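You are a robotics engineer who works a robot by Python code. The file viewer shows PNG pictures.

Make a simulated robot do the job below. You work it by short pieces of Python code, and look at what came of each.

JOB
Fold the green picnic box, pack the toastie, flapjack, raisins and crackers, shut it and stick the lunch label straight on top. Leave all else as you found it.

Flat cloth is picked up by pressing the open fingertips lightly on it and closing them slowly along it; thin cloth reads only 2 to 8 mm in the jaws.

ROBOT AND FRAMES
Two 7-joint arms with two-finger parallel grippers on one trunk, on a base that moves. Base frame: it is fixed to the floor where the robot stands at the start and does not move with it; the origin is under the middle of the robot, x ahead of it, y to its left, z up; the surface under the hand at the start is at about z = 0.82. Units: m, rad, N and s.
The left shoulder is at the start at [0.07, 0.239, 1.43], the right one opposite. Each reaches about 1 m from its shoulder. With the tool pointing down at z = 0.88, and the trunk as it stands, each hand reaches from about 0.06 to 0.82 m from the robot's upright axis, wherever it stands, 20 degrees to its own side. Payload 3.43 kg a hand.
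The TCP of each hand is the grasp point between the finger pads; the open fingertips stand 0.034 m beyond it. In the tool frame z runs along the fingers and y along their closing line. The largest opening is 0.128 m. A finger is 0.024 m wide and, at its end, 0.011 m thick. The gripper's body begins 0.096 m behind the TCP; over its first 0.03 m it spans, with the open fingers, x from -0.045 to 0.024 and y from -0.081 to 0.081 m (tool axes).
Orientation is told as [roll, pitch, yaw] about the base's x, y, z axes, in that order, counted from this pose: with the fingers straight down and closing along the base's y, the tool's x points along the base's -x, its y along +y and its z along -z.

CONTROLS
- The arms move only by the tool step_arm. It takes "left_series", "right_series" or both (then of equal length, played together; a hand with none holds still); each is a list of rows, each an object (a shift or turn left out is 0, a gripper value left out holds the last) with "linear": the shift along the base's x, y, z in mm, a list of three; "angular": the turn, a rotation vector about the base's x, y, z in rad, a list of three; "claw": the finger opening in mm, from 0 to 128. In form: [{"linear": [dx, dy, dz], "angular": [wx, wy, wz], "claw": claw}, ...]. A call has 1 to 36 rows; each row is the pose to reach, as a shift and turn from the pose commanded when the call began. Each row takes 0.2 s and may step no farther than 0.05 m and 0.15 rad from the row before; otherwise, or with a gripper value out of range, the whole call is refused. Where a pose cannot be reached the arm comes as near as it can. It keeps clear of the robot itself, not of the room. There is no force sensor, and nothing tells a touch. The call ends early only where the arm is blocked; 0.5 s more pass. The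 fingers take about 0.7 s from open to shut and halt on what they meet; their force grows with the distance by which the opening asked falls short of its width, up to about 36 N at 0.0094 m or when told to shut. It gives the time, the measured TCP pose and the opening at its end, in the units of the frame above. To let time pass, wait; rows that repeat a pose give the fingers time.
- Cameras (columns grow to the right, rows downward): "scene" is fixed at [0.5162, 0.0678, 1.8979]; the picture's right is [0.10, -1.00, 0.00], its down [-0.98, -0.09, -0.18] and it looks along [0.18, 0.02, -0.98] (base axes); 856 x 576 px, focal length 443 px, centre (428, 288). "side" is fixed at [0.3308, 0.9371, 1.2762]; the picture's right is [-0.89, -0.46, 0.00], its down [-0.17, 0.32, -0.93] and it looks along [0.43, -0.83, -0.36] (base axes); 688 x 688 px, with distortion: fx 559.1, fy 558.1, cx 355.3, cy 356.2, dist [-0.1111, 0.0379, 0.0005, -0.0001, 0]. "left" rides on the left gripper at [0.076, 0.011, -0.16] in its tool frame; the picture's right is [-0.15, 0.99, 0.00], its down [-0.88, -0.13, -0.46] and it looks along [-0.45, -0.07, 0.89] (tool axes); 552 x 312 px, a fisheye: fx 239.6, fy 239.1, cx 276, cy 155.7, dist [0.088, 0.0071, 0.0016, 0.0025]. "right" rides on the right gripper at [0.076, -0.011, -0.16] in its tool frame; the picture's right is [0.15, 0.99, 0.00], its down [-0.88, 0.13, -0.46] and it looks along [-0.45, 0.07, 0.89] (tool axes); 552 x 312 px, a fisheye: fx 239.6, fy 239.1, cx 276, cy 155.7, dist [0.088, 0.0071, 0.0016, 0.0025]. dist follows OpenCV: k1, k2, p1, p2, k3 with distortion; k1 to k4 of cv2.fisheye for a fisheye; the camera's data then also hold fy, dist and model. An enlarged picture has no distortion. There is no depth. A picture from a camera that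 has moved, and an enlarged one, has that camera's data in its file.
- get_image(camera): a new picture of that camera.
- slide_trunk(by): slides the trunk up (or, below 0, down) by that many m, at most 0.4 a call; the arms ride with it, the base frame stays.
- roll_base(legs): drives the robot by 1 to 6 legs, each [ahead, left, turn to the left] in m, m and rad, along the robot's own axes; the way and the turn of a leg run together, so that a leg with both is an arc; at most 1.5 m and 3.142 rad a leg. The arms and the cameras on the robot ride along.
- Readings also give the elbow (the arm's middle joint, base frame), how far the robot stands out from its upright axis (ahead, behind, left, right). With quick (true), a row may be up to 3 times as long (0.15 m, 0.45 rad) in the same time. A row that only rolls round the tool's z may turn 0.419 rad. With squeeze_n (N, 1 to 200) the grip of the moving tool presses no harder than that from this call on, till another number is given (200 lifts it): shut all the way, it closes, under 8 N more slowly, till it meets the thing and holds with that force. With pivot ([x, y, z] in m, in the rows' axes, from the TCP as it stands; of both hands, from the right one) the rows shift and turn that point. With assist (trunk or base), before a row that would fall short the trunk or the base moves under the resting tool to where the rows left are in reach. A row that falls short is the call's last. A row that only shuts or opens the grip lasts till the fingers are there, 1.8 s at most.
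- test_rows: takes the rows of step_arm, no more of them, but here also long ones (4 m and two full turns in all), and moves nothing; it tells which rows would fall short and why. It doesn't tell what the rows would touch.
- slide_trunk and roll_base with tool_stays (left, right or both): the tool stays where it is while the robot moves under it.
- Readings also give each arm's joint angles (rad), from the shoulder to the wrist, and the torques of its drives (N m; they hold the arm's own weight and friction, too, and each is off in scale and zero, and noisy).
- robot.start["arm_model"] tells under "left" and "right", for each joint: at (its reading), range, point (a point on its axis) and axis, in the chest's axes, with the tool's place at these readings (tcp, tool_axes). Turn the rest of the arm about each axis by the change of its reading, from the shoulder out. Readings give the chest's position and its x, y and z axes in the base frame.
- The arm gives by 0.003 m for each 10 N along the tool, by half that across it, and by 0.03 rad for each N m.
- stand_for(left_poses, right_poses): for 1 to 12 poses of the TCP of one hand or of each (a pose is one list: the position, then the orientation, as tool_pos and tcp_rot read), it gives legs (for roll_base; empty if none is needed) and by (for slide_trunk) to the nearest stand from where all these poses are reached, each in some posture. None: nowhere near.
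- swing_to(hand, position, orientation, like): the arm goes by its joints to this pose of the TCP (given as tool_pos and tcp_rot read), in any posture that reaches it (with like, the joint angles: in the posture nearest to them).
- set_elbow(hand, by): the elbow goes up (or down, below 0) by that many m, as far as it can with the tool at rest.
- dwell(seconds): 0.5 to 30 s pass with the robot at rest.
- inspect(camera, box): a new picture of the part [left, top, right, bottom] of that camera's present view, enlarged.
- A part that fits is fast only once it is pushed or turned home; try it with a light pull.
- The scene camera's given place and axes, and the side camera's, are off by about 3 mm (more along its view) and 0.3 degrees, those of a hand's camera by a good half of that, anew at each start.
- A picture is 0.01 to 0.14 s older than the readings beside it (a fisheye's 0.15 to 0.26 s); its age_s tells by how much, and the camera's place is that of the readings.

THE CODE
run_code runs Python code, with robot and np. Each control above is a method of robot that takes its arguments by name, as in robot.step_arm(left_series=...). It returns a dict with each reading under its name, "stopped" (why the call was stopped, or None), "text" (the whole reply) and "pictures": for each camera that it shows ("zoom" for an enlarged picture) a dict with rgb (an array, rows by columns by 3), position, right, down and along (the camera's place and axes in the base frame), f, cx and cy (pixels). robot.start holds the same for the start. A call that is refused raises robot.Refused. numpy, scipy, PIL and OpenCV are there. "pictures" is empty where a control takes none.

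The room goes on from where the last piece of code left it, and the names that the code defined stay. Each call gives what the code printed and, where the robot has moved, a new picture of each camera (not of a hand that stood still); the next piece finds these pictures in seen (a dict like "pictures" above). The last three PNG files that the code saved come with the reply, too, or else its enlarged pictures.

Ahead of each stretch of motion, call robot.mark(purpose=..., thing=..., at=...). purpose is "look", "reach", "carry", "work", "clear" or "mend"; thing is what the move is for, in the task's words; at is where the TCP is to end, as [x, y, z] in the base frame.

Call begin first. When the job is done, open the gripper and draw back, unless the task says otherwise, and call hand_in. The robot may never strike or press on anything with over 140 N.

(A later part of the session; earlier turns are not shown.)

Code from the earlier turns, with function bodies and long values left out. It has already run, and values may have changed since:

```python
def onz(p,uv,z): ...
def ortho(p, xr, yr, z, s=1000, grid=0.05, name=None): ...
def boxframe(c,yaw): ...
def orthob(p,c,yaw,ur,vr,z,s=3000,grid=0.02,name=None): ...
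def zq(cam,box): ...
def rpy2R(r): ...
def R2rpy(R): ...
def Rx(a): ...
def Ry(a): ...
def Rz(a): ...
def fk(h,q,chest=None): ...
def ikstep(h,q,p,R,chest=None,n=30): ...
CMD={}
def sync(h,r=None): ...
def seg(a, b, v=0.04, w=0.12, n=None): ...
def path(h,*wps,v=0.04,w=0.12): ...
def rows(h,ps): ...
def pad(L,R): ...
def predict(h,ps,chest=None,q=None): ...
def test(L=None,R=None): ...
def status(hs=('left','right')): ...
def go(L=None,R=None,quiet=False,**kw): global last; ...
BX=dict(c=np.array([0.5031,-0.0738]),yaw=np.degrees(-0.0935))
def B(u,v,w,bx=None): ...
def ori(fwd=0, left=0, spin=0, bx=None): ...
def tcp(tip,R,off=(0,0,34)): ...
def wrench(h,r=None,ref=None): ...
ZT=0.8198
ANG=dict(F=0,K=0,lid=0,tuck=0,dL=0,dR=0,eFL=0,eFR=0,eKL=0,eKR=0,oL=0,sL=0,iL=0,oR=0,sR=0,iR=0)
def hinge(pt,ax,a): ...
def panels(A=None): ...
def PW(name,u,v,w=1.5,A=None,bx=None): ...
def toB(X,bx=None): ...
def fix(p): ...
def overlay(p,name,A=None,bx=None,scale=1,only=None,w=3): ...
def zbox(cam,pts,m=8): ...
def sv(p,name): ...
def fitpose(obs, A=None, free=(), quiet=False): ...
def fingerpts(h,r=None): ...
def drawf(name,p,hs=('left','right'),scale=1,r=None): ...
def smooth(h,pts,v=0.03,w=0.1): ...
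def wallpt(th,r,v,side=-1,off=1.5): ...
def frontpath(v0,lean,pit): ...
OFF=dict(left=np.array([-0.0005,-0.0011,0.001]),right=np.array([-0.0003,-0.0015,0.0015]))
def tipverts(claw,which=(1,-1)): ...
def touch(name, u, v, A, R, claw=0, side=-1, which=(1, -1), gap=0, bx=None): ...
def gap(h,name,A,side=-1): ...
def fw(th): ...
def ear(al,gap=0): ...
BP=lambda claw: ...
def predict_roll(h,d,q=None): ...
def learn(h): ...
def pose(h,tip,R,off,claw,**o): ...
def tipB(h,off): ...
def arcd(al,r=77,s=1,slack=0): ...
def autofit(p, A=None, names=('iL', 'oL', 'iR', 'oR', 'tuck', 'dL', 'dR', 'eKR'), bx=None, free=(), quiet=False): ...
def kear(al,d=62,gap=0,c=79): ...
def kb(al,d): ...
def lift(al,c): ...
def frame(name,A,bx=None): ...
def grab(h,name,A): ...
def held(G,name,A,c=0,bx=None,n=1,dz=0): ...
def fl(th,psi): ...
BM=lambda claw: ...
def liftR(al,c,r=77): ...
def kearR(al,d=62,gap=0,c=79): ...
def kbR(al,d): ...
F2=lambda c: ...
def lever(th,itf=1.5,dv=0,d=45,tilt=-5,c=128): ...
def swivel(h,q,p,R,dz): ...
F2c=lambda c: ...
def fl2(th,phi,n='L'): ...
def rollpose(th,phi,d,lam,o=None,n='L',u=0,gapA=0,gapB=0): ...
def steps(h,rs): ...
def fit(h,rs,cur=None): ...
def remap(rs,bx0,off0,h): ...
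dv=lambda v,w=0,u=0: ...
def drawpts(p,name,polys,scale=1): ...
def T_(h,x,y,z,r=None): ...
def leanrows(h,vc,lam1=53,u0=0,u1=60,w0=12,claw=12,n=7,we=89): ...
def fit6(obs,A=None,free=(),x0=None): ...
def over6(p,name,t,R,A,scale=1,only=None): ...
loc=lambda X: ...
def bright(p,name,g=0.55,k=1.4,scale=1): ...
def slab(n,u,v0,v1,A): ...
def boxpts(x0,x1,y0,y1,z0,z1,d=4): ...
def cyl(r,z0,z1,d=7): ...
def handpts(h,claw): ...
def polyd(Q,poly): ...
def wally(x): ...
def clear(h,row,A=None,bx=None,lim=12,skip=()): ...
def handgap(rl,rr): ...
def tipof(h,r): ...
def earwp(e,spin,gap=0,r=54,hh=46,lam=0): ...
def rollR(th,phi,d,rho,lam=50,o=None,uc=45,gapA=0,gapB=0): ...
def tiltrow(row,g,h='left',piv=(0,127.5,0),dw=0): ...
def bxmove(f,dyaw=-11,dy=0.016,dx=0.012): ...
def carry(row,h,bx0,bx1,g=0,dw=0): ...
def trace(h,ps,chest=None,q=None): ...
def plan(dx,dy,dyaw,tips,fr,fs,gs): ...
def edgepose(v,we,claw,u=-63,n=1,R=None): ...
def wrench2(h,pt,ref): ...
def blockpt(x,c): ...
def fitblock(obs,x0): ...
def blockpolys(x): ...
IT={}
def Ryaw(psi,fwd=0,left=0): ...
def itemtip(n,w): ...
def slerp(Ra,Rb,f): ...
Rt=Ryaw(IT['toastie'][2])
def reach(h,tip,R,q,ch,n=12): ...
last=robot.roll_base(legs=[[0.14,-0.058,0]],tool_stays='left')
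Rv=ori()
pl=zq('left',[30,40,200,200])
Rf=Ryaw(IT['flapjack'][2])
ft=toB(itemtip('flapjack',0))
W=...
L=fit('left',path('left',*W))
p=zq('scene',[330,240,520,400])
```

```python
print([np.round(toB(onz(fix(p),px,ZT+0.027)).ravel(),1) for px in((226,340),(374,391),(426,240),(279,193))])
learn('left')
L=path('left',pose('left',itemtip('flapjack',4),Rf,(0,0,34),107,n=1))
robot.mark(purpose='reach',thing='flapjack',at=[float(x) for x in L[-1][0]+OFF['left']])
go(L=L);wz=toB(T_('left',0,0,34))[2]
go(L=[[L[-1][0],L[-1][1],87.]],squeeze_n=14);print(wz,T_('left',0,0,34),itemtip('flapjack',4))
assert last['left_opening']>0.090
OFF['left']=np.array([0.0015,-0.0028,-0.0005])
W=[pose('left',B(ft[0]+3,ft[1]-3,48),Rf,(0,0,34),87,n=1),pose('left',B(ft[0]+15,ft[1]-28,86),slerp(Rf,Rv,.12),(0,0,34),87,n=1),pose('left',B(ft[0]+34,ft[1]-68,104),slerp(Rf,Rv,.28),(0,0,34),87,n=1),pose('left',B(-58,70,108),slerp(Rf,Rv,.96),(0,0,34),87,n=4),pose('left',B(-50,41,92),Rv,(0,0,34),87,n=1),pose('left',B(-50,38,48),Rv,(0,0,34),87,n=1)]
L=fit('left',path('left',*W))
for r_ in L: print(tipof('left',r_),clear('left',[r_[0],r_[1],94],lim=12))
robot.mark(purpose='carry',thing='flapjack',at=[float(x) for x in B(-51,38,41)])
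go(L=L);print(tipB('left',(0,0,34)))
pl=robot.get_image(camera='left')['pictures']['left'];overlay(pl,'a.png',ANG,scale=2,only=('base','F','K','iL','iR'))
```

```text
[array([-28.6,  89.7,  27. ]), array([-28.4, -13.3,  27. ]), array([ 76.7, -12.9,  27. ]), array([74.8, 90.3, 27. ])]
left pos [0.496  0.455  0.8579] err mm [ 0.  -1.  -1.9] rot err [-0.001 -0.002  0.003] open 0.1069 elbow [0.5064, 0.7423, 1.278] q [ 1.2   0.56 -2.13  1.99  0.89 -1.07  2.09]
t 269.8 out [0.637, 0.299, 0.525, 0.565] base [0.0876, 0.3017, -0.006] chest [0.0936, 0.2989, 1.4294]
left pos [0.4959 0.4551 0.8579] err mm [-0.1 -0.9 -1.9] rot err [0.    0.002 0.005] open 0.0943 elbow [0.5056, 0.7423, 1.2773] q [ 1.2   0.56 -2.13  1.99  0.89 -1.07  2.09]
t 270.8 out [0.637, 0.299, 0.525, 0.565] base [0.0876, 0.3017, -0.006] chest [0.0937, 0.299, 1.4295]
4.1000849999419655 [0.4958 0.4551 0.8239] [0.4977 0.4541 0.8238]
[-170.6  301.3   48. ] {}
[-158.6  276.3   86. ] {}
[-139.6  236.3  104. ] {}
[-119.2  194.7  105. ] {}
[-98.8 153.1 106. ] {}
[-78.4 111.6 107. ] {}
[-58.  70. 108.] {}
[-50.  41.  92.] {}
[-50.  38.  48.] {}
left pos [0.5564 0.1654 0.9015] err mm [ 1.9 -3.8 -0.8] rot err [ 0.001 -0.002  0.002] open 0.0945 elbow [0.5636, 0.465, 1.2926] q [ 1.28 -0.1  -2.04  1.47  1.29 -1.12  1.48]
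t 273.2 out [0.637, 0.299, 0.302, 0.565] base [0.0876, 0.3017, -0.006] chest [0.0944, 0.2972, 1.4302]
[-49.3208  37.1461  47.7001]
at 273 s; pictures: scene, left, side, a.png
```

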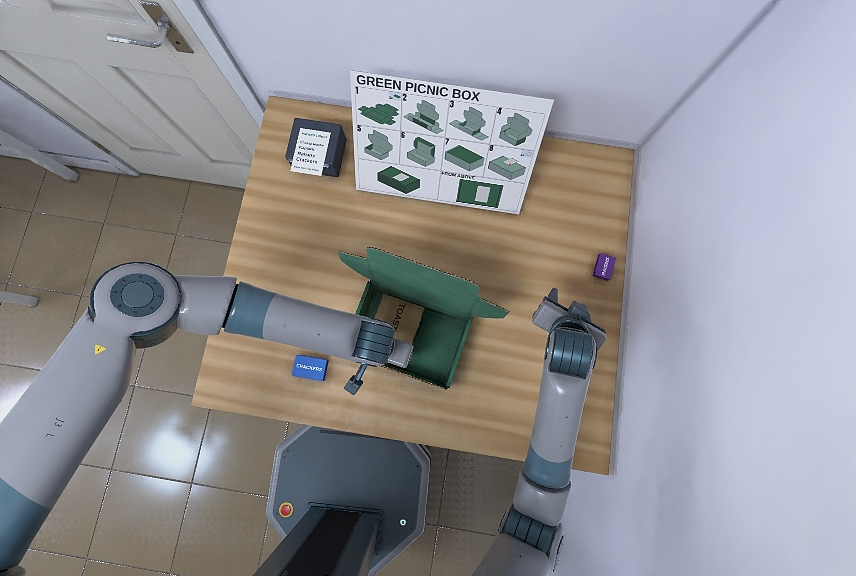

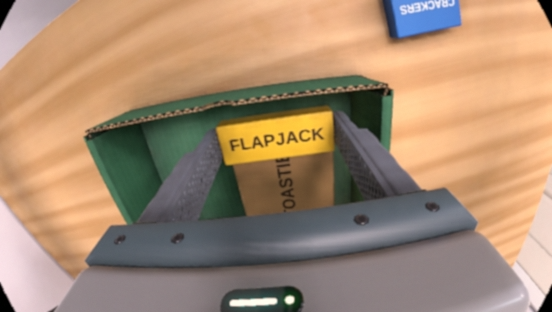

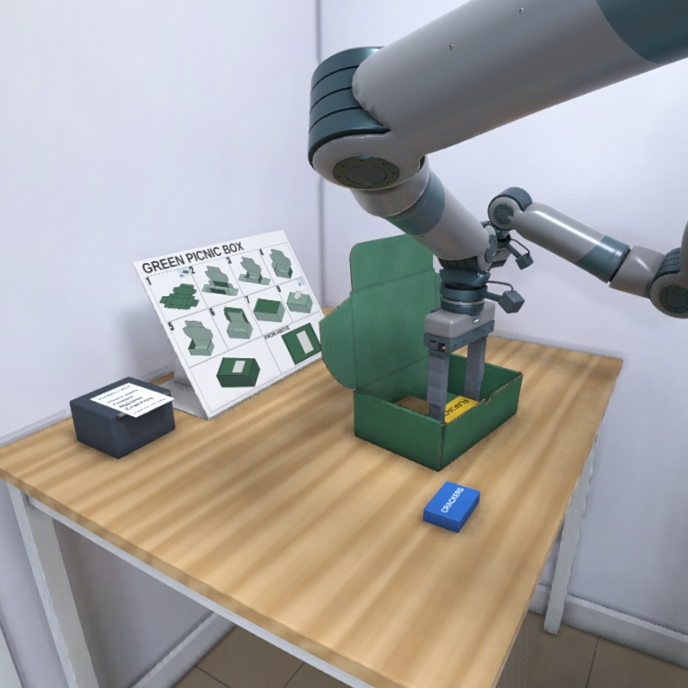

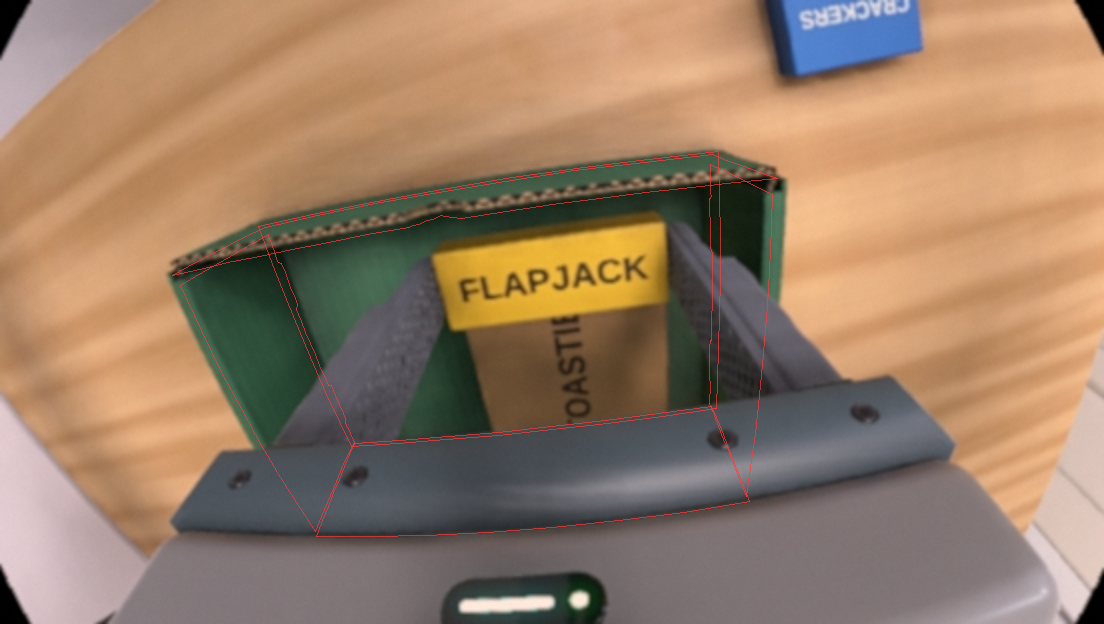

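```python
learn('left');OFF['left'][2]=0.0
L=path('left',pose('left',B(-52.6,38,28),Rv,(0,0,34),87,n=1),pose('left',B(-52.6,38,6.3),Rv,(0,0,34),87,n=1))
robot.mark(purpose='carry',thing='flapjack',at=[float(x) for x in L[-1][0]+OFF['left']])
go(L=L);print(tipB('left',(0,0,34)))
robot.mark(purpose='clear',thing='flapjack',at=[float(x) for x in L[-1][0]+OFF['left']])
go(L=[[L[-1][0],L[-1][1],102.]],squeeze_n=200)
learn('right')
for psi,fw in((-12.6,32),(-20,32),(-25,32),(-20,36)):
    R_=Ryaw(psi,fw);wp=pose('right',itemtip('raisins',9.5),R_,(0,0,34),56);print(psi,fw,clear('right',wp,lim=6))
    test(None,fit('right',path('right',wp)))
```

```text
left pos [0.5543 0.1667 0.8616] err mm [ 2.7 -4.1  1.5] rot err [-0.    -0.001  0.004] open 0.0944 elbow [0.5486, 0.463, 1.2656] q [ 1.21 -0.11 -2.07  1.39  1.25 -1.08  1.44]
t 274.0 out [0.637, 0.299, 0.303, 0.565] base [0.0876, 0.3017, -0.006] chest [0.0925, 0.2964, 1.4308]
[-51.6995  37.888    7.8   ]
left pos [0.555  0.1683 0.8589] err mm [ 3.4 -2.5 -1.2] rot err [0.002 0.001 0.004] open 0.1025 elbow [0.5475, 0.4637, 1.2653] q [ 1.21 -0.11 -2.07  1.39  1.25 -1.08  1.44]
t 274.5 out [0.638, 0.299, 0.303, 0.565] base [0.0876, 0.3017, -0.006] chest [0.0949, 0.2973, 1.4301]
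-12.6 32 {'rail/WALL': 9, 'body/WALL': 7, 'wrist/WALL': 35, 'f+/table': 4.5, 'f-/table': 4.5, 'f-/WALL': 23}
n rows 5 every row is in reach
right pred q [ 0.55  0.56  0.02  0.77  0.59 -0.88 -0.24] err 0.0001 elbow end [ 0.3752 -0.1704  1.1366] y range -0.17 -0.15
-20 32 {'rail/WALL': 17, 'body/WALL': 17, 'f+/table': 4.5, 'f-/table': 4.5, 'f-/WALL': 26}
n rows 5 every row is in reach
right pred q [ 0.54  0.53  0.04  0.82  0.45 -0.89 -0.04] err 0.0001 elbow end [ 0.3751 -0.1598  1.1286] y range -0.16 -0.147
-25 32 {'rail/WALL': 23, 'body/WALL': 23, 'f+/table': 4.5, 'f-/table': 4.5, 'f-/WALL': 28}
n rows 5 every row is in reach
right pred q [ 0.54  0.5   0.06  0.84  0.35 -0.91  0.08] err 0.0000 elbow end [ 0.3774 -0.152   1.1248] y range -0.152 -0.144
-20 36 {'rail/WALL': 19, 'body/WALL': 19, 'f+/table': 3.8, 'f-/table': 3.8, 'f-/WALL': 27}
n rows 5 every row is in reach
right pred q [ 0.48  0.52  0.05  0.88  0.45 -0.83 -0.03] err 0.0000 elbow end [ 0.3581 -0.159   1.1165] y range -0.159 -0.146
at 275 s; pictures: scene, left, side
```

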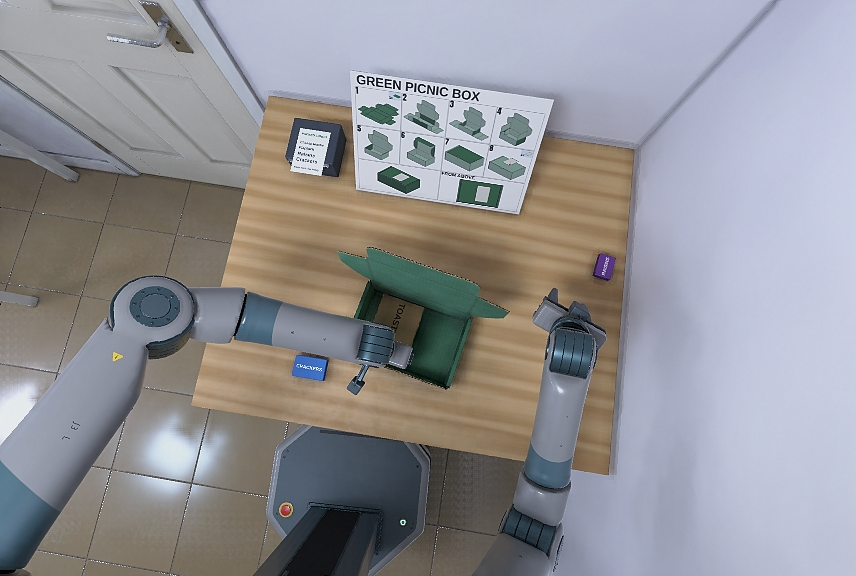

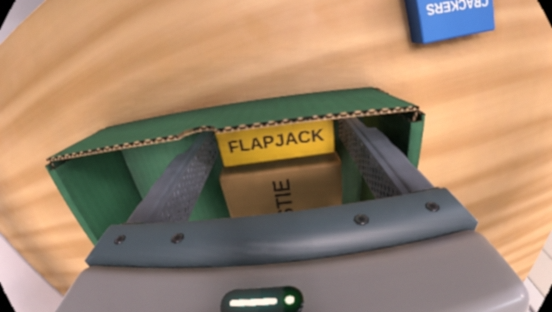

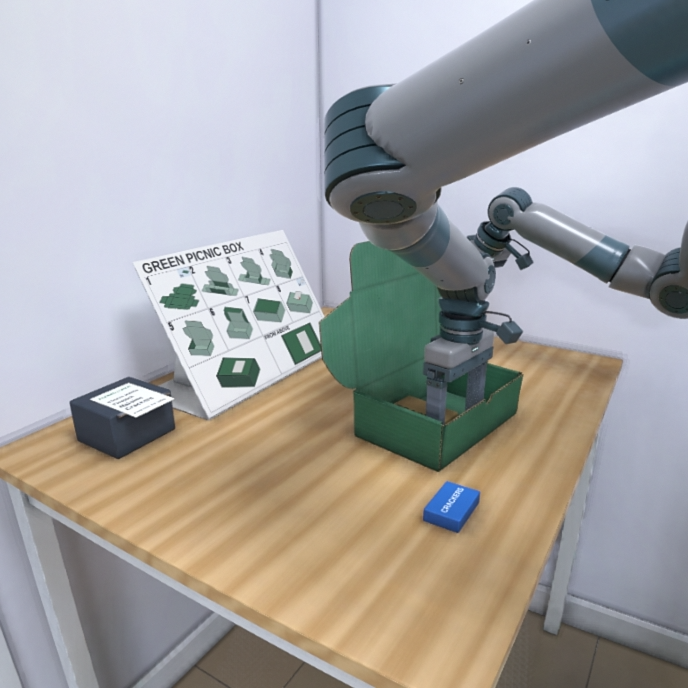

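```python
import inspect as _ins
status()
print(ANG,BX,IT)
```

```text
left pos [0.555  0.1683 0.8589] err mm [ 3.4 -2.5 -1.2] rot err [0.002 0.001 0.004] open 0.1025 elbow [0.5475, 0.4637, 1.2653] q [ 1.21 -0.11 -2.07  1.39  1.25 -1.08  1.44]
right pos [ 0.6823 -0.2183  0.9577] err mm [ 0.4 -0.2 -0.3] rot err [0. 0. 0.] open 0.0584 elbow [0.2436, -0.1374, 1.0593] q [ 0.14  0.47  0.14  1.78  0.26 -1.44  0.37]
t 274.5 out [0.638, 0.299, 0.303, 0.565] base [0.0876, 0.3017, -0.006] chest [0.0949, 0.2973, 1.4301]
{'F': 87, 'K': 87, 'lid': -3.7, 'tuck': 0, 'dL': 0, 'dR': 0, 'eFL': 90, 'eFR': 90, 'eKL': 90, 'eKR': 90, 'oL': 90, 'sL': 90, 'iL': 90, 'oR': 90, 'sR': 90, 'iR': 90} {'c': array([0.5958, 0.1178]), 'yaw': np.float64(-13.450210291615925)} {'toastie': array([643.2707, 352.8413, -25.5057, 103.0521, 103.4663,  24.1787]), 'flapjack': array([497.7227, 454.1373,  22.0704,  35.5586,  93.8535,  18.3085]), 'crackers': array([498.0561, 341.6627,  -3.8107,  49.5269,  74.4302,  19.479 ]), 'raisins': array([ 811.5163, -345.3201,  -12.6466,   56.9892,   38.8024,   17.2353])}
at 275 s; pictures: none, as the robot has not moved
```

```python
p=robot.get_image(camera='scene')['pictures']['scene'];sv(p,'a.png')
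p=robot.get_image(camera='side')['pictures']['side'];sv(p,'b.png')
```

```text
at 275 s; pictures: a.png, b.png
```

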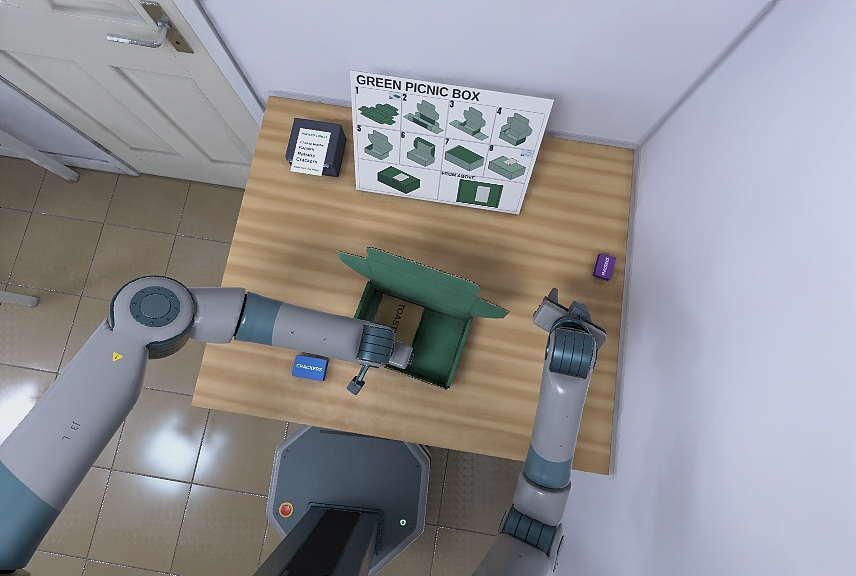

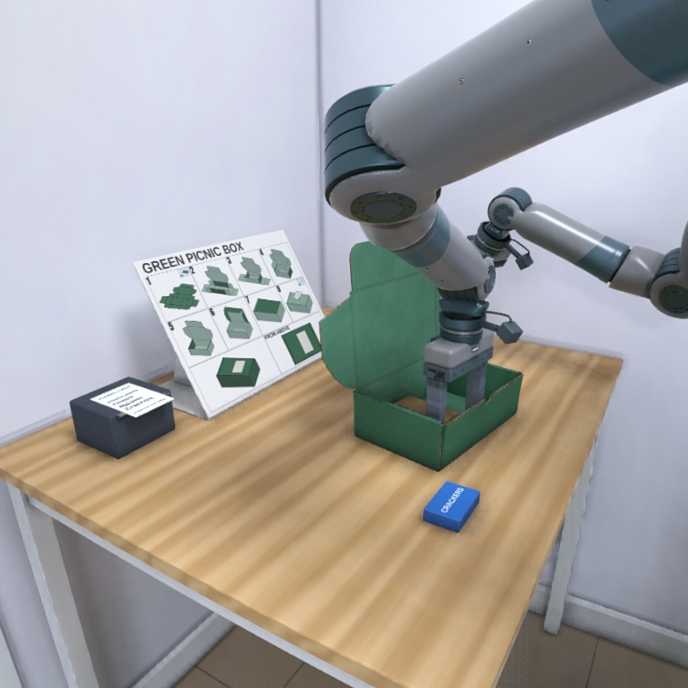

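```python
pr=robot.get_image(camera='right')['pictures']['right']
drawpts(pr,'a.png',blockpolys(IT['raisins']),2)
z=zq('scene',(570,235,640,295));drawpts(z,'b.png',blockpolys(IT['raisins']),1)
z=zq('side',(400,460,500,550));drawpts(z,'c.png',blockpolys(IT['crackers']),1)
print(CMD,OFF)
```

```text
{'left': [array([0.5516, 0.1708, 0.8601]), array([[-0.9726,  0.2326,  0.    ],
       [ 0.2326,  0.9726,  0.    ],
       [ 0.    ,  0.    , -1.    ]]), 102.0], 'right': [array([ 0.6819, -0.2181,  0.958 ]), array([[-0.7693,  0.4195,  0.4819],
       [ 0.3575,  0.9078, -0.2195],
       [-0.5295,  0.0034, -0.8483]]), np.float64(58.0)]} {'left': array([ 0.0019, -0.0038,  0.    ]), 'right': array([ 0.0004, -0.0002, -0.0003])}
at 275 s; pictures: a.png, b.png, c.png
```

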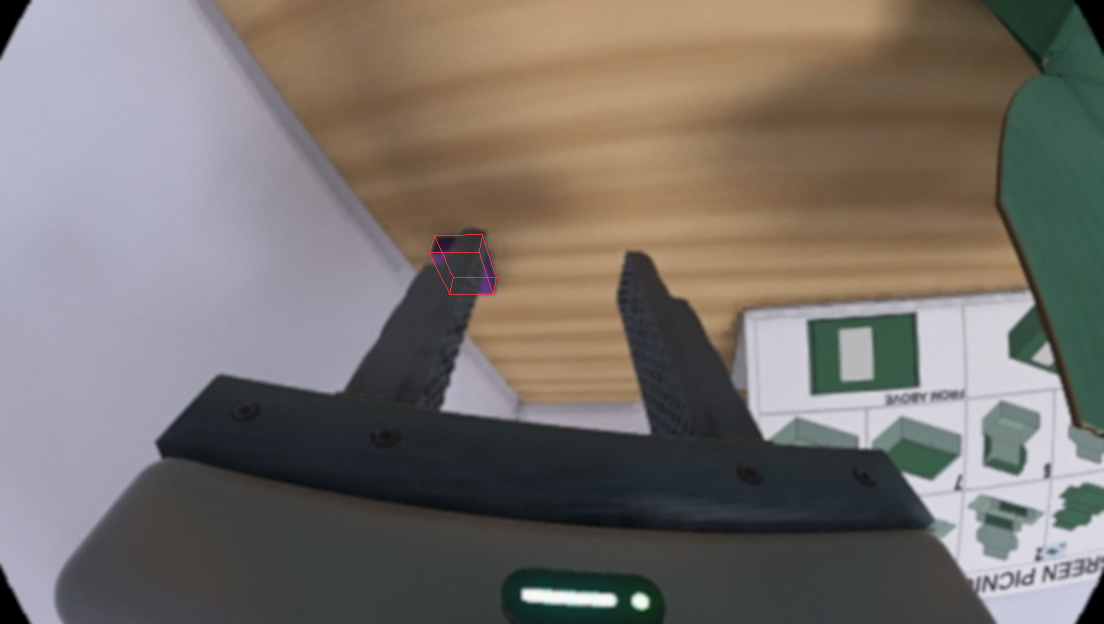

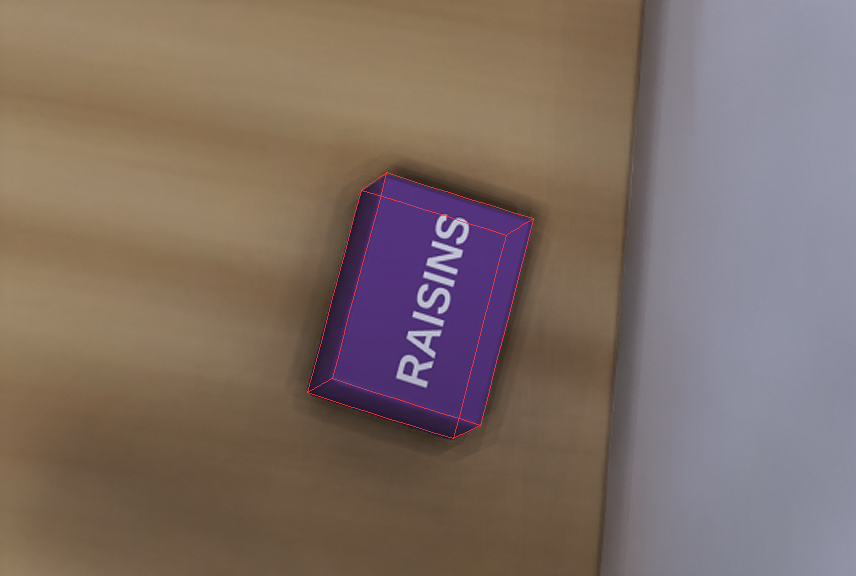

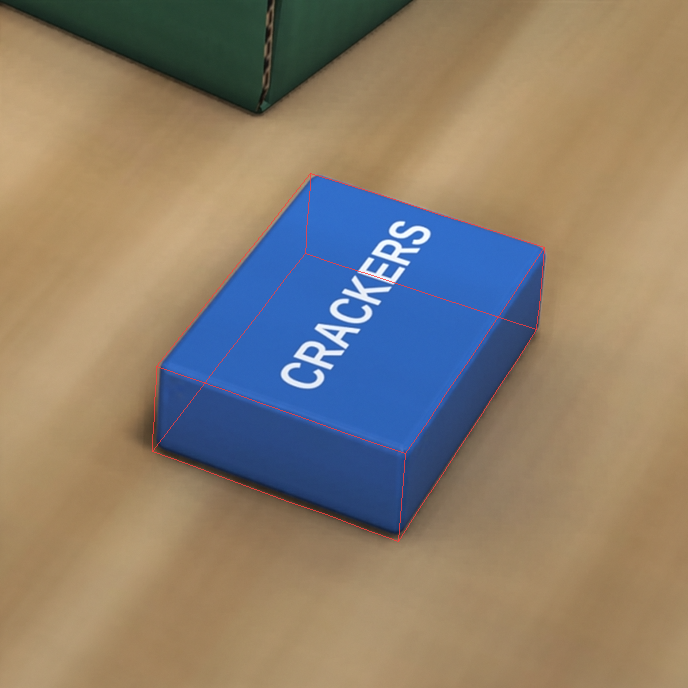

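```python
Rv=ori();Rc=Ryaw(-93.8);Rr=Ryaw(-25,32)
off=(0,0,34)
t0=B(-51,39,5)
L=[ (CMD['left'][0]+[0,0,.02],Rv,102.),(CMD['left'][0]+[0,0,.06],Rv,102.),(CMD['left'][0]+[0,0,.10],Rv,102.)]
tA=B(-51,39,105);tB=itemtip('crackers',35)
N=10
for i in range(1,N+1):
    f=i/N
    xy=tA+(tB-tA)*min(1,f*1.12)
    zz=ZT+0.105+0.012*np.sin(np.pi*min(1,f/0.7))-0.070*max(0,(f-0.7)/0.3)
    R_=slerp(Rv,Rc,f);L.append((tcp([xy[0],xy[1],zz],R_)-OFF['left'],R_,102+(68-102)*f))
L=fit('left',L)
ax=Rr[:,2]
Rw=path('right',pose('right',itemtip('raisins',9.5)-ax*0.045,Rr,off,58,n=len(L)-4))
print(steps('left',L))
for r_ in L: print(tipof('left',r_),clear('left',r_))
for r_ in Rw[::2]+[Rw[-1]]: print(clear('right',r_))
print(clear('right',(tcp(itemtip('raisins',9.5),Rr),Rr,58)))
test(L,Rw)
q,E=trace('right',Rw);print(E[:,1]-wally(E[:,0]))
```

```text
[(np.float64(20.0), 0.0), (np.float64(40.0), 0.0), (np.float64(40.0), 0.0), (np.float64(21.0), 0.14), (np.float64(20.9), 0.14), (np.float64(20.7), 0.14), (np.float64(20.5), 0.14), (np.float64(20.7), 0.14), (np.float64(20.9), 0.14), (np.float64(21.2), 0.14), (np.float64(31.1), 0.14), (np.float64(30.1), 0.14), (np.float64(23.3), 0.14)]
[-52.6  38.   26.3] {'f+/iL': 11.1}
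[-52.6  38.   66.3] {}
[-52.6  38.  106.3] {}
[-61.8  56.5 110.2] {}
[-72.5  73.9 114.4] {}
[-83.3  91.4 116.7] {}
[-94.1 108.9 116.7] {}
[-104.8  126.3  114.4] {}
[-115.6  143.8  110.2] {}
[-126.4  161.3  105. ] {}
[-137.1  178.7   81.7] {}
[-147.1  195.    58.3] {}
[-147.1  195.    35. ] {}
{}
{}
{}
{}
{'rail/WALL': 32, 'body/WALL': 32, 'f-/WALL': 36}
{'rail/WALL': 32, 'body/WALL': 32, 'f-/WALL': 36}
{'rail/WALL': 23, 'body/WALL': 23, 'f+/table': 4.2, 'f-/table': 4.2, 'f-/WALL': 27}
n rows 13 every row is in reach
left pred q [ 1.41  0.19 -2.34  1.94  1.05 -0.91  0.36] err 0.0000 elbow end [0.5762 0.5912 1.343 ] y range 0.468 0.602
right pred q [ 0.43  0.53  0.09  1.1   0.35 -1.07  0.15] err 0.0000 elbow end [ 0.3415 -0.1607  1.1076] y range -0.161 -0.143
[0.2373 0.2349 0.2327 0.2308 0.2291 0.2276 0.2264 0.2255 0.2249]
at 275 s; pictures: scene, side
```

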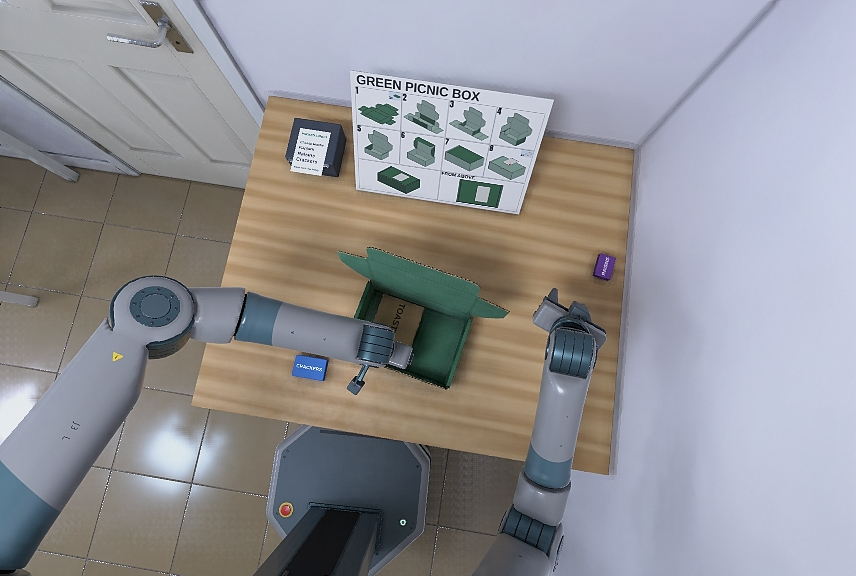

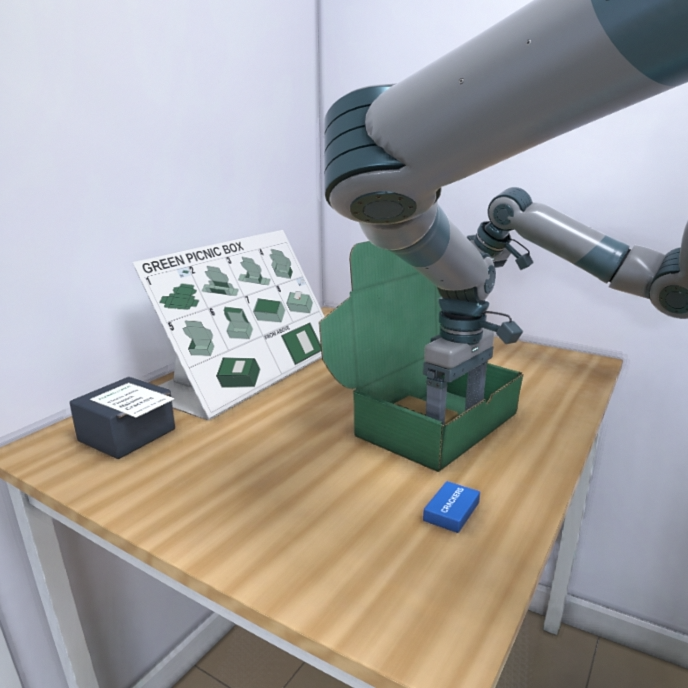

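```python
robot.mark(purpose='reach',thing='raisins',at=tcp(itemtip('raisins',9.5),Rr).tolist())
go(L,Rw)
pr=robot.get_image(camera='right')['pictures']['right']
drawpts(pr,'a.png',blockpolys(IT['raisins']),2)
pl=robot.get_image(camera='left')['pictures']['left']
drawpts(pl,'b.png',blockpolys(IT['crackers']),2)
z=zq('scene',(330,230,520,400));overlay(z,'c.png',only=('F','K','sL','sR','lid','dL','dR'))
```

```text
left pos [0.4985 0.3419 0.8886] err mm [ 2.3 -3.6 -0.2] rot err [-0.001  0.     0.007] open 0.0682 elbow [0.5638, 0.6177, 1.3095] q [ 1.33  0.25 -2.21  1.94  1.03 -1.05  0.28]
right pos [ 0.7725 -0.3279  0.8993] err mm [-0.7 -0.5  2.7] rot err [ 0.003 -0.001  0.003] open 0.0584 elbow [0.3373, -0.16, 1.1052] q [ 0.42  0.53  0.1   1.13  0.35 -1.09  0.15]
t 278.4 out [0.729, 0.299, 0.395, 0.674] base [0.0876, 0.3017, -0.006] chest [0.0945, 0.2976, 1.4285]
at 278 s; pictures: scene, right, left, side, a.png, b.png, c.png
```

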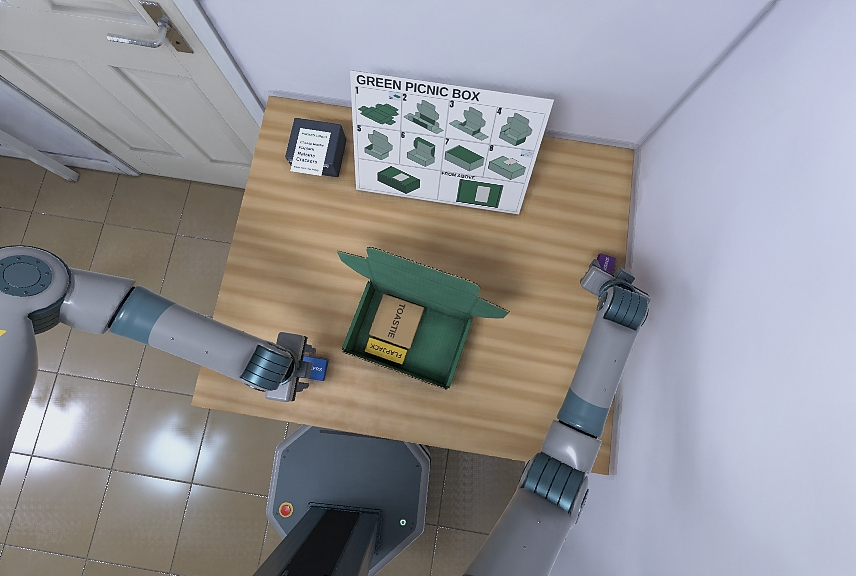

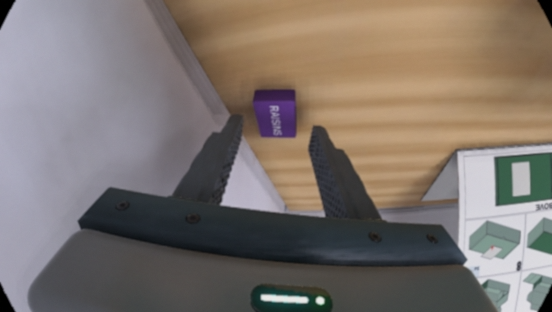

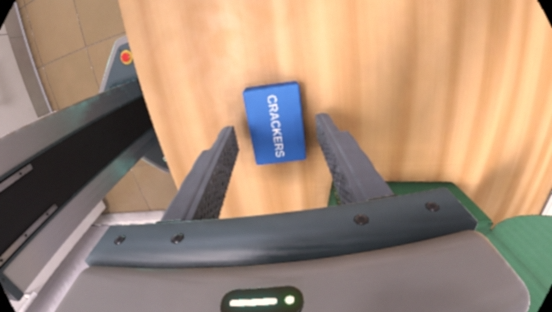

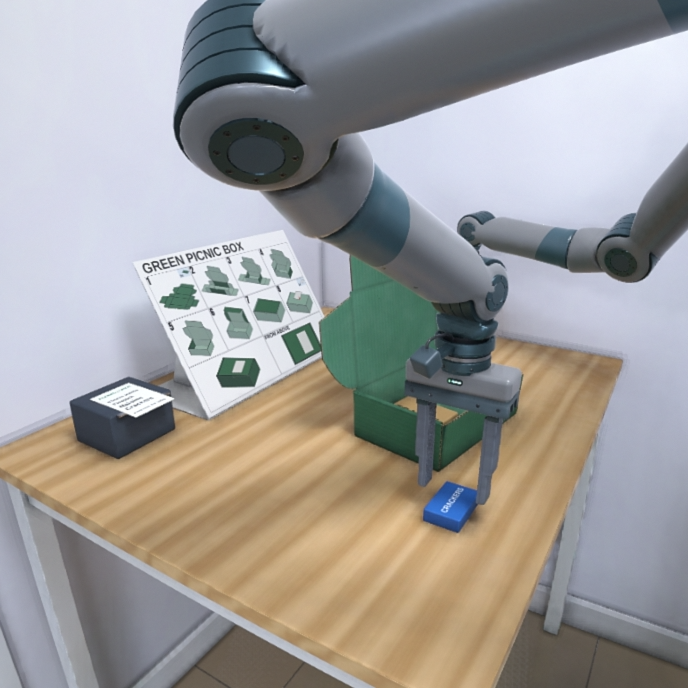

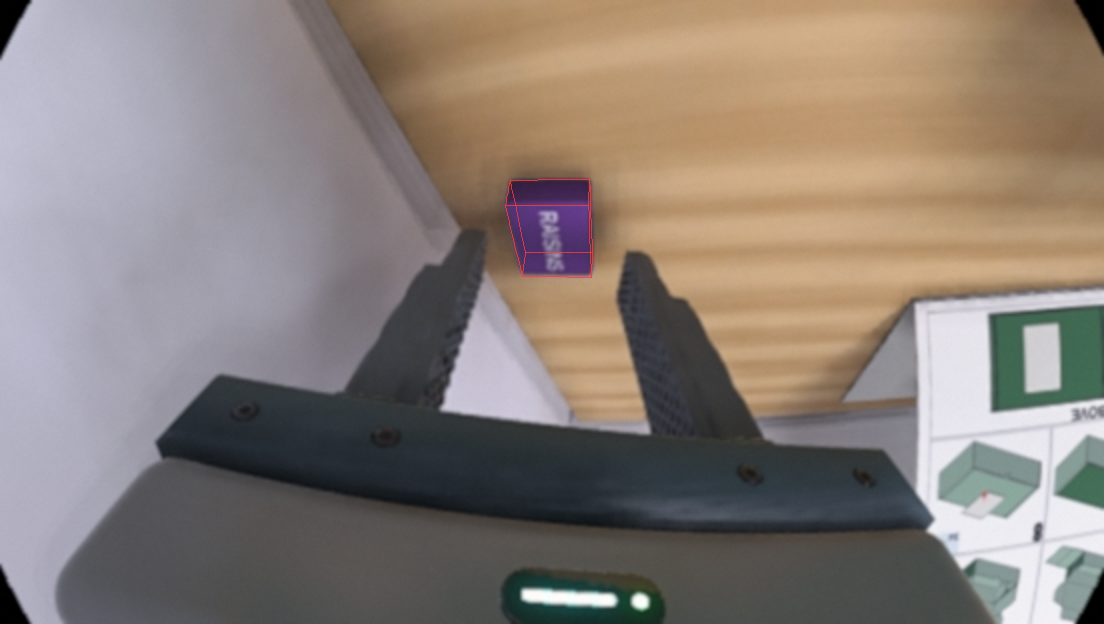

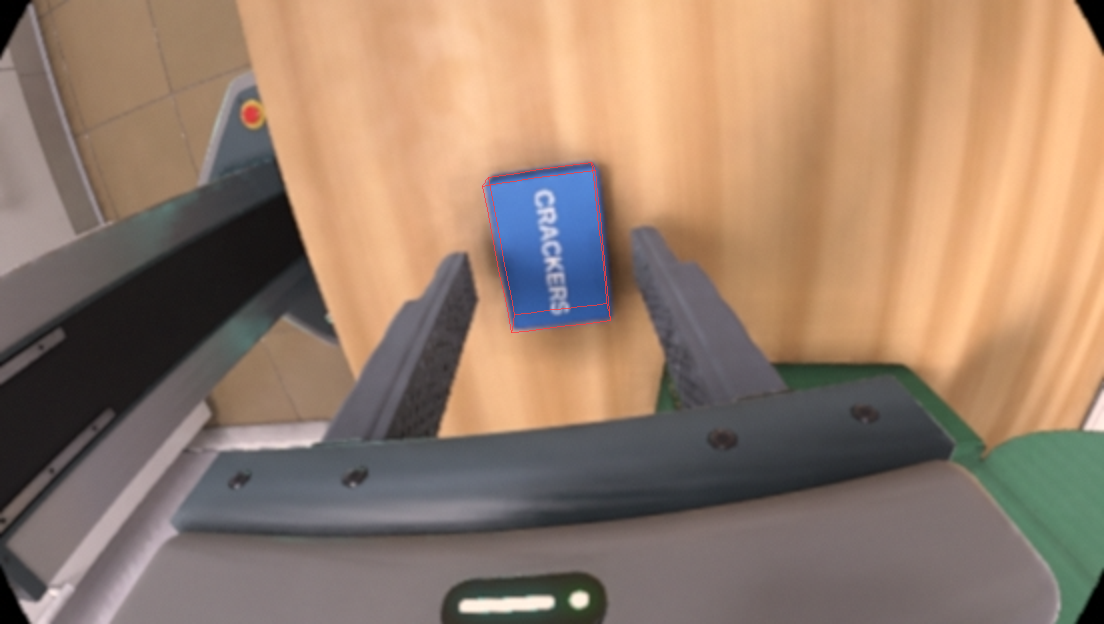

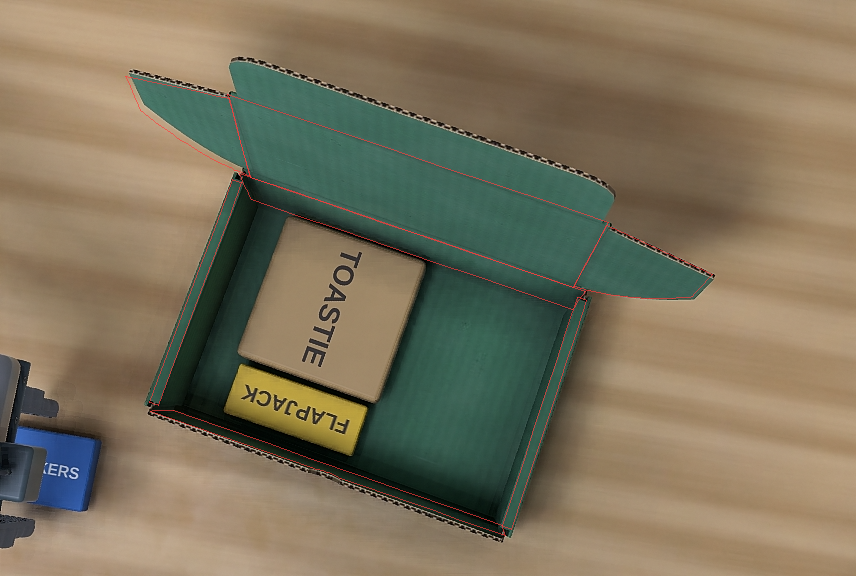

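```python
learn('left');OFF['right']=np.array([-0.0005,-0.0003,0.0012])
L=path('left',pose('left',itemtip('crackers',14),Rc,off,68,n=1),pose('left',itemtip('crackers',4),Rc,off,68,n=1))
Rw=path('right',pose('right',itemtip('raisins',9.5)-ax*0.014,Rr,off,58,n=1),pose('right',itemtip('raisins',9.5),Rr,off,58,n=1))
robot.mark(purpose='reach',thing='raisins and crackers',at=tcp(itemtip('raisins',9.5),Rr).tolist())
if go(fit('left',L),fit('right',Rw)):
    go([(CMD['left'][0],Rc,41.)],[(CMD['right'][0],Rr,30.)],squeeze_n=14)
print(tipB('left',off),tipB('right',off))
```

```text
left pos [0.4967 0.3419 0.8584] err mm [ 1.  -3.3  0.4] rot err [-0.001  0.     0.007] open 0.0682 elbow [0.5582, 0.6141, 1.285] q [ 1.27  0.24 -2.22  1.87  1.   -1.02  0.27]
right pos [ 0.7952 -0.3388  0.8589] err mm [-0.5 -1.4  2. ] rot err [ 0.003 -0.001  0.003] open 0.0584 elbow [0.3729, -0.1515, 1.1236] q [ 0.53  0.51  0.07  0.86  0.36 -0.92  0.08]
t 279.3 out [0.751, 0.299, 0.391, 0.684] base [0.0876, 0.3017, -0.006] chest [0.0944, 0.2978, 1.4286]
left pos [0.4972 0.3421 0.8581] err mm [ 1.5 -3.1  0.1] rot err [0.005 0.007 0.002] open 0.0491 elbow [0.5582, 0.6141, 1.285] q [ 1.27  0.24 -2.22  1.87  1.   -1.02  0.26]
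right pos [ 0.7964 -0.3381  0.8578] err mm [ 0.7 -0.7  0.9] rot err [-0.002  0.002 -0.002] open 0.0394 elbow [0.3739, -0.1491, 1.1231] q [ 0.53  0.51  0.07  0.86  0.35 -0.92  0.08]
t 280.9 out [0.747, 0.299, 0.39, 0.682] base [0.0876, 0.3017, -0.006] chest [0.0948, 0.2977, 1.4285]
[-148.3289  195.3227    4.3013] [ 318.7298 -400.4645    9.1394]
at 281 s; pictures: scene, right, left, side
```

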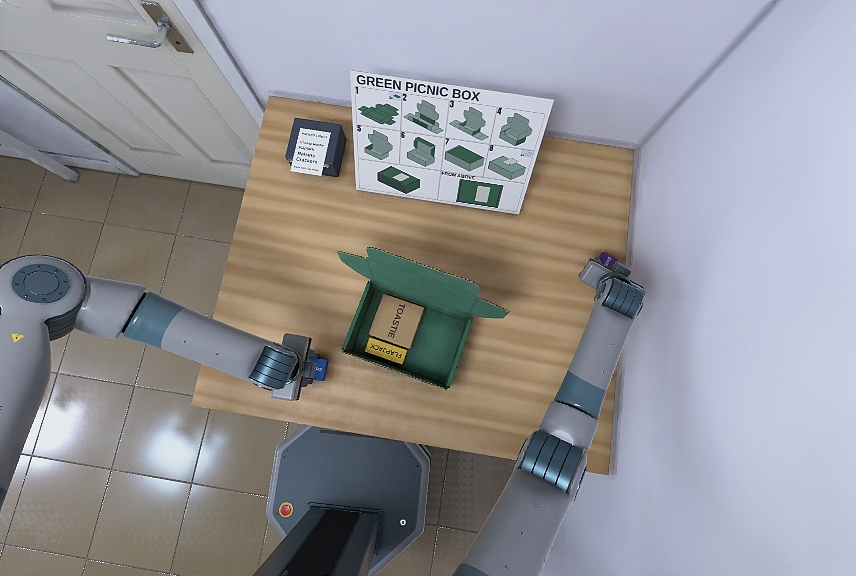

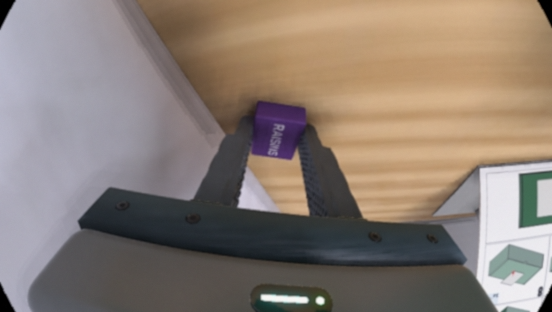

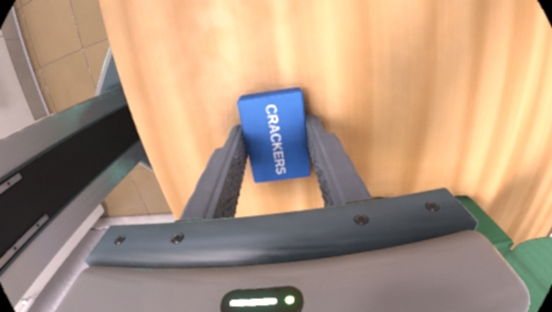

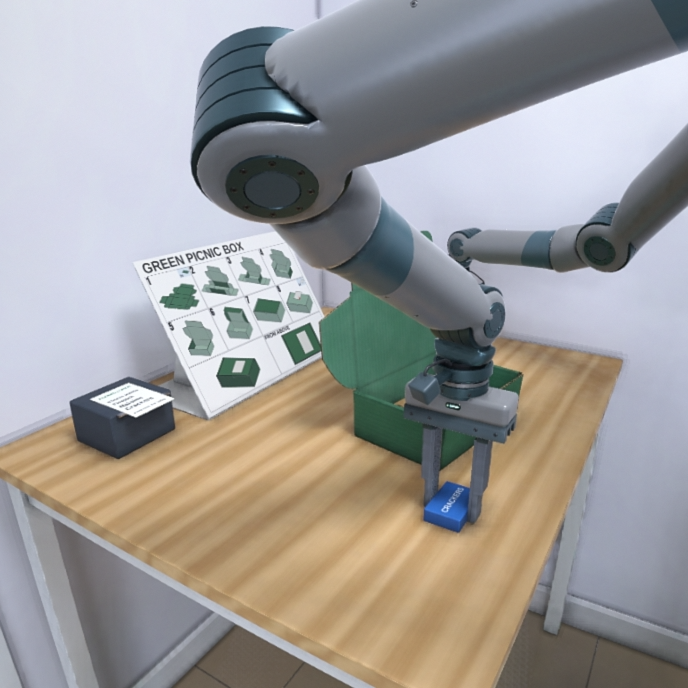

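```python
from scipy.interpolate import CubicSpline
def spl(pts,n,ease=True):
    pts=np.array(pts,float);s=np.r_[0,np.cumsum(np.linalg.norm(np.diff(pts,axis=0),axis=1))];cs=CubicSpline(s/s[-1],pts,bc_type='natural')
    if ease:
        wts=np.ones(n);wts[0]=0.55;wts[-1]=0.5;wts[-2]=0.85
        f=np.cumsum(wts)/wts.sum()
    else: f=np.arange(1,n+1)/n
    return cs(f),f
Rp=ori(32,0,0)
P,f=spl([(319,-400,9),(290,-388,45),(190,-340,100),(70,-260,122),(28,-170,122),(30,-95,118),(38,-64,85),(42,-60,30)],14)
OFF['right']=np.array([0.,0.,0.])
Rw=[]
for p_,f_ in zip(P,f):
    R_=slerp(Rr,Rp,np.clip((f_-0.15)/0.5,0,1));Rw.append((tcp(B(*p_),R_),R_,30.))
Rw.append((tcp(B(42,-60,13),Rp),Rp,30.))
Rw=fit('right',Rw)
for r_ in Rw: print(tipof('right',r_),clear('right',(r_[0],r_[1],40),lim=25))
print(steps('right',Rw))
test(None,Rw);q,E=trace('right',Rw);print(E[:,1]-wally(E[:,0]))
print(handgap(CMD['left'],Rw[-1]))
```

```text
[ 304.1 -394.    28.8] {'rail/WALL': 31, 'body/WALL': 32, 'f+/table': 23.8, 'f-/table': 23.8, 'f-/WALL': 44}
[ 273.6 -380.6   59.6] {'rail/WALL': 50}
[ 237.3 -363.3   81.8] {}
[ 197.4 -343.7   97.6] {}
[ 156.3 -323.   109.3] {}
[ 116.6 -299.8  117.4] {}
[  81.  -271.6  121.5] {}
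[  52.5 -236.1  121.7] {}
[  33.4 -193.7  121. ] {}
[  25.9 -146.8  124. ] {}
[  28.9 -101.1  120.5] {}
[ 37.  -66.9  91.1] {'f-/sR': 23.0, 'f-/iR': 22.0}
[ 41.  -58.8  53.6] {'f-/sR': 22.7, 'f-/iR': 21.4}
[ 42. -60.  30.] {'f+/base': 22.1, 'f-/base': 22.1, 'f-/eKR': 23.8, 'f-/sR': 21.5, 'f-/iR': 20.1}
[ 42. -60.  13.] {'f+/table': 8.0, 'f+/base': 5.1, 'f-/table': 8.0, 'f-/base': 5.1, 'f-/eFR': 24.0, 'f-/eKR': 23.8, 'f-/sR': 21.5, 'f-/iR': 20.1}
[(np.float64(25.4), 0.0), (np.float64(45.4), 0.0), (np.float64(45.8), 0.019), (np.float64(47.0), 0.031), (np.float64(47.3), 0.031), (np.float64(46.5), 0.031), (np.float64(45.2), 0.031), (np.float64(45.1), 0.031), (np.float64(46.1), 0.026), (np.float64(47.6), 0.0), (np.float64(46.0), 0.0), (np.float64(45.8), 0.0), (np.float64(38.5), 0.0), (np.float64(23.7), 0.0), (np.float64(17.0), 0.0)]
n rows 15 every row is in reach
right pred q [-0.06  0.18 -0.25  1.94 -0.12 -1.35  0.53] err 0.0000 elbow end [ 0.1639 -0.0117  1.0042] y range -0.162 -0.012
[0.2317 0.2252 0.2209 0.2185 0.2188 0.2228 0.2319 0.2473 0.2694 0.3005 0.3332 0.3582 0.3639 0.3633 0.3638]
151
at 281 s; pictures: scene, side
```

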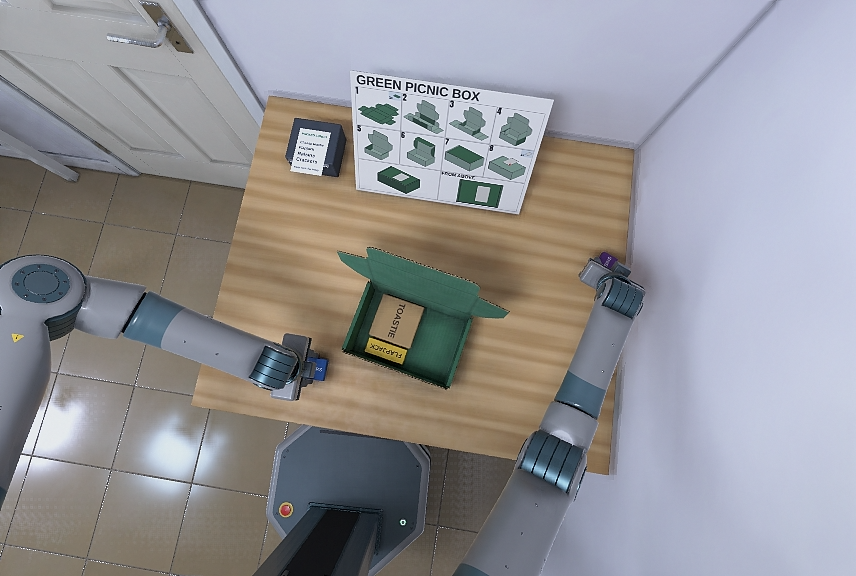

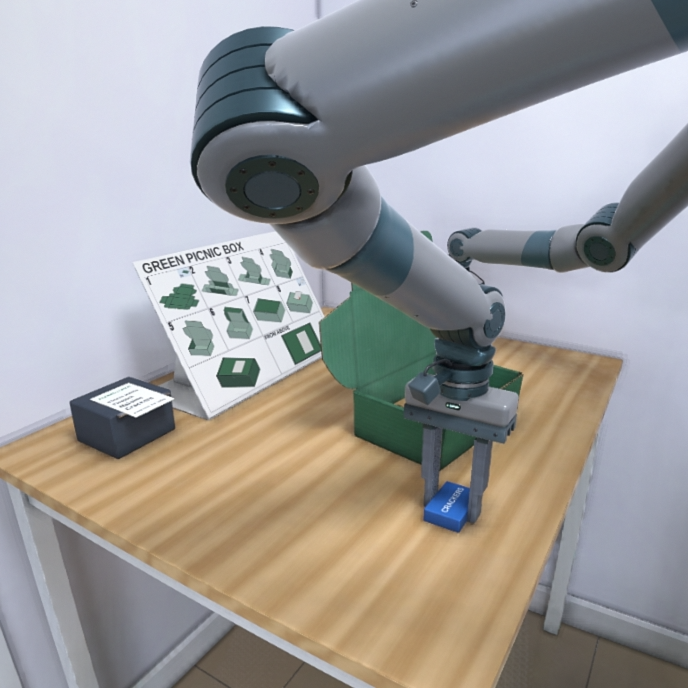

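```python
Rw[-1]=(tcp(B(42,-60,12.6),Rp),Rp,30.)
robot.mark(purpose='carry',thing='raisins',at=Rw[-1][0].tolist())
go(None,Rw)
print(tipB('right',off))
```

```text
right pos [0.6028 0.0553 0.8651] err mm [-2.4  1.4  3.9] rot err [-0.003  0.001 -0.002] open 0.0394 elbow [0.161, -0.0104, 1.0054] q [-0.07  0.18 -0.24  1.96 -0.12 -1.36  0.53]
t 284.9 out [0.55, 0.299, 0.391, 0.376] base [0.0876, 0.3017, -0.006] chest [0.0926, 0.2995, 1.429]
[ 39.3504 -59.3161  16.4575]
at 285 s; pictures: scene, right, side
```

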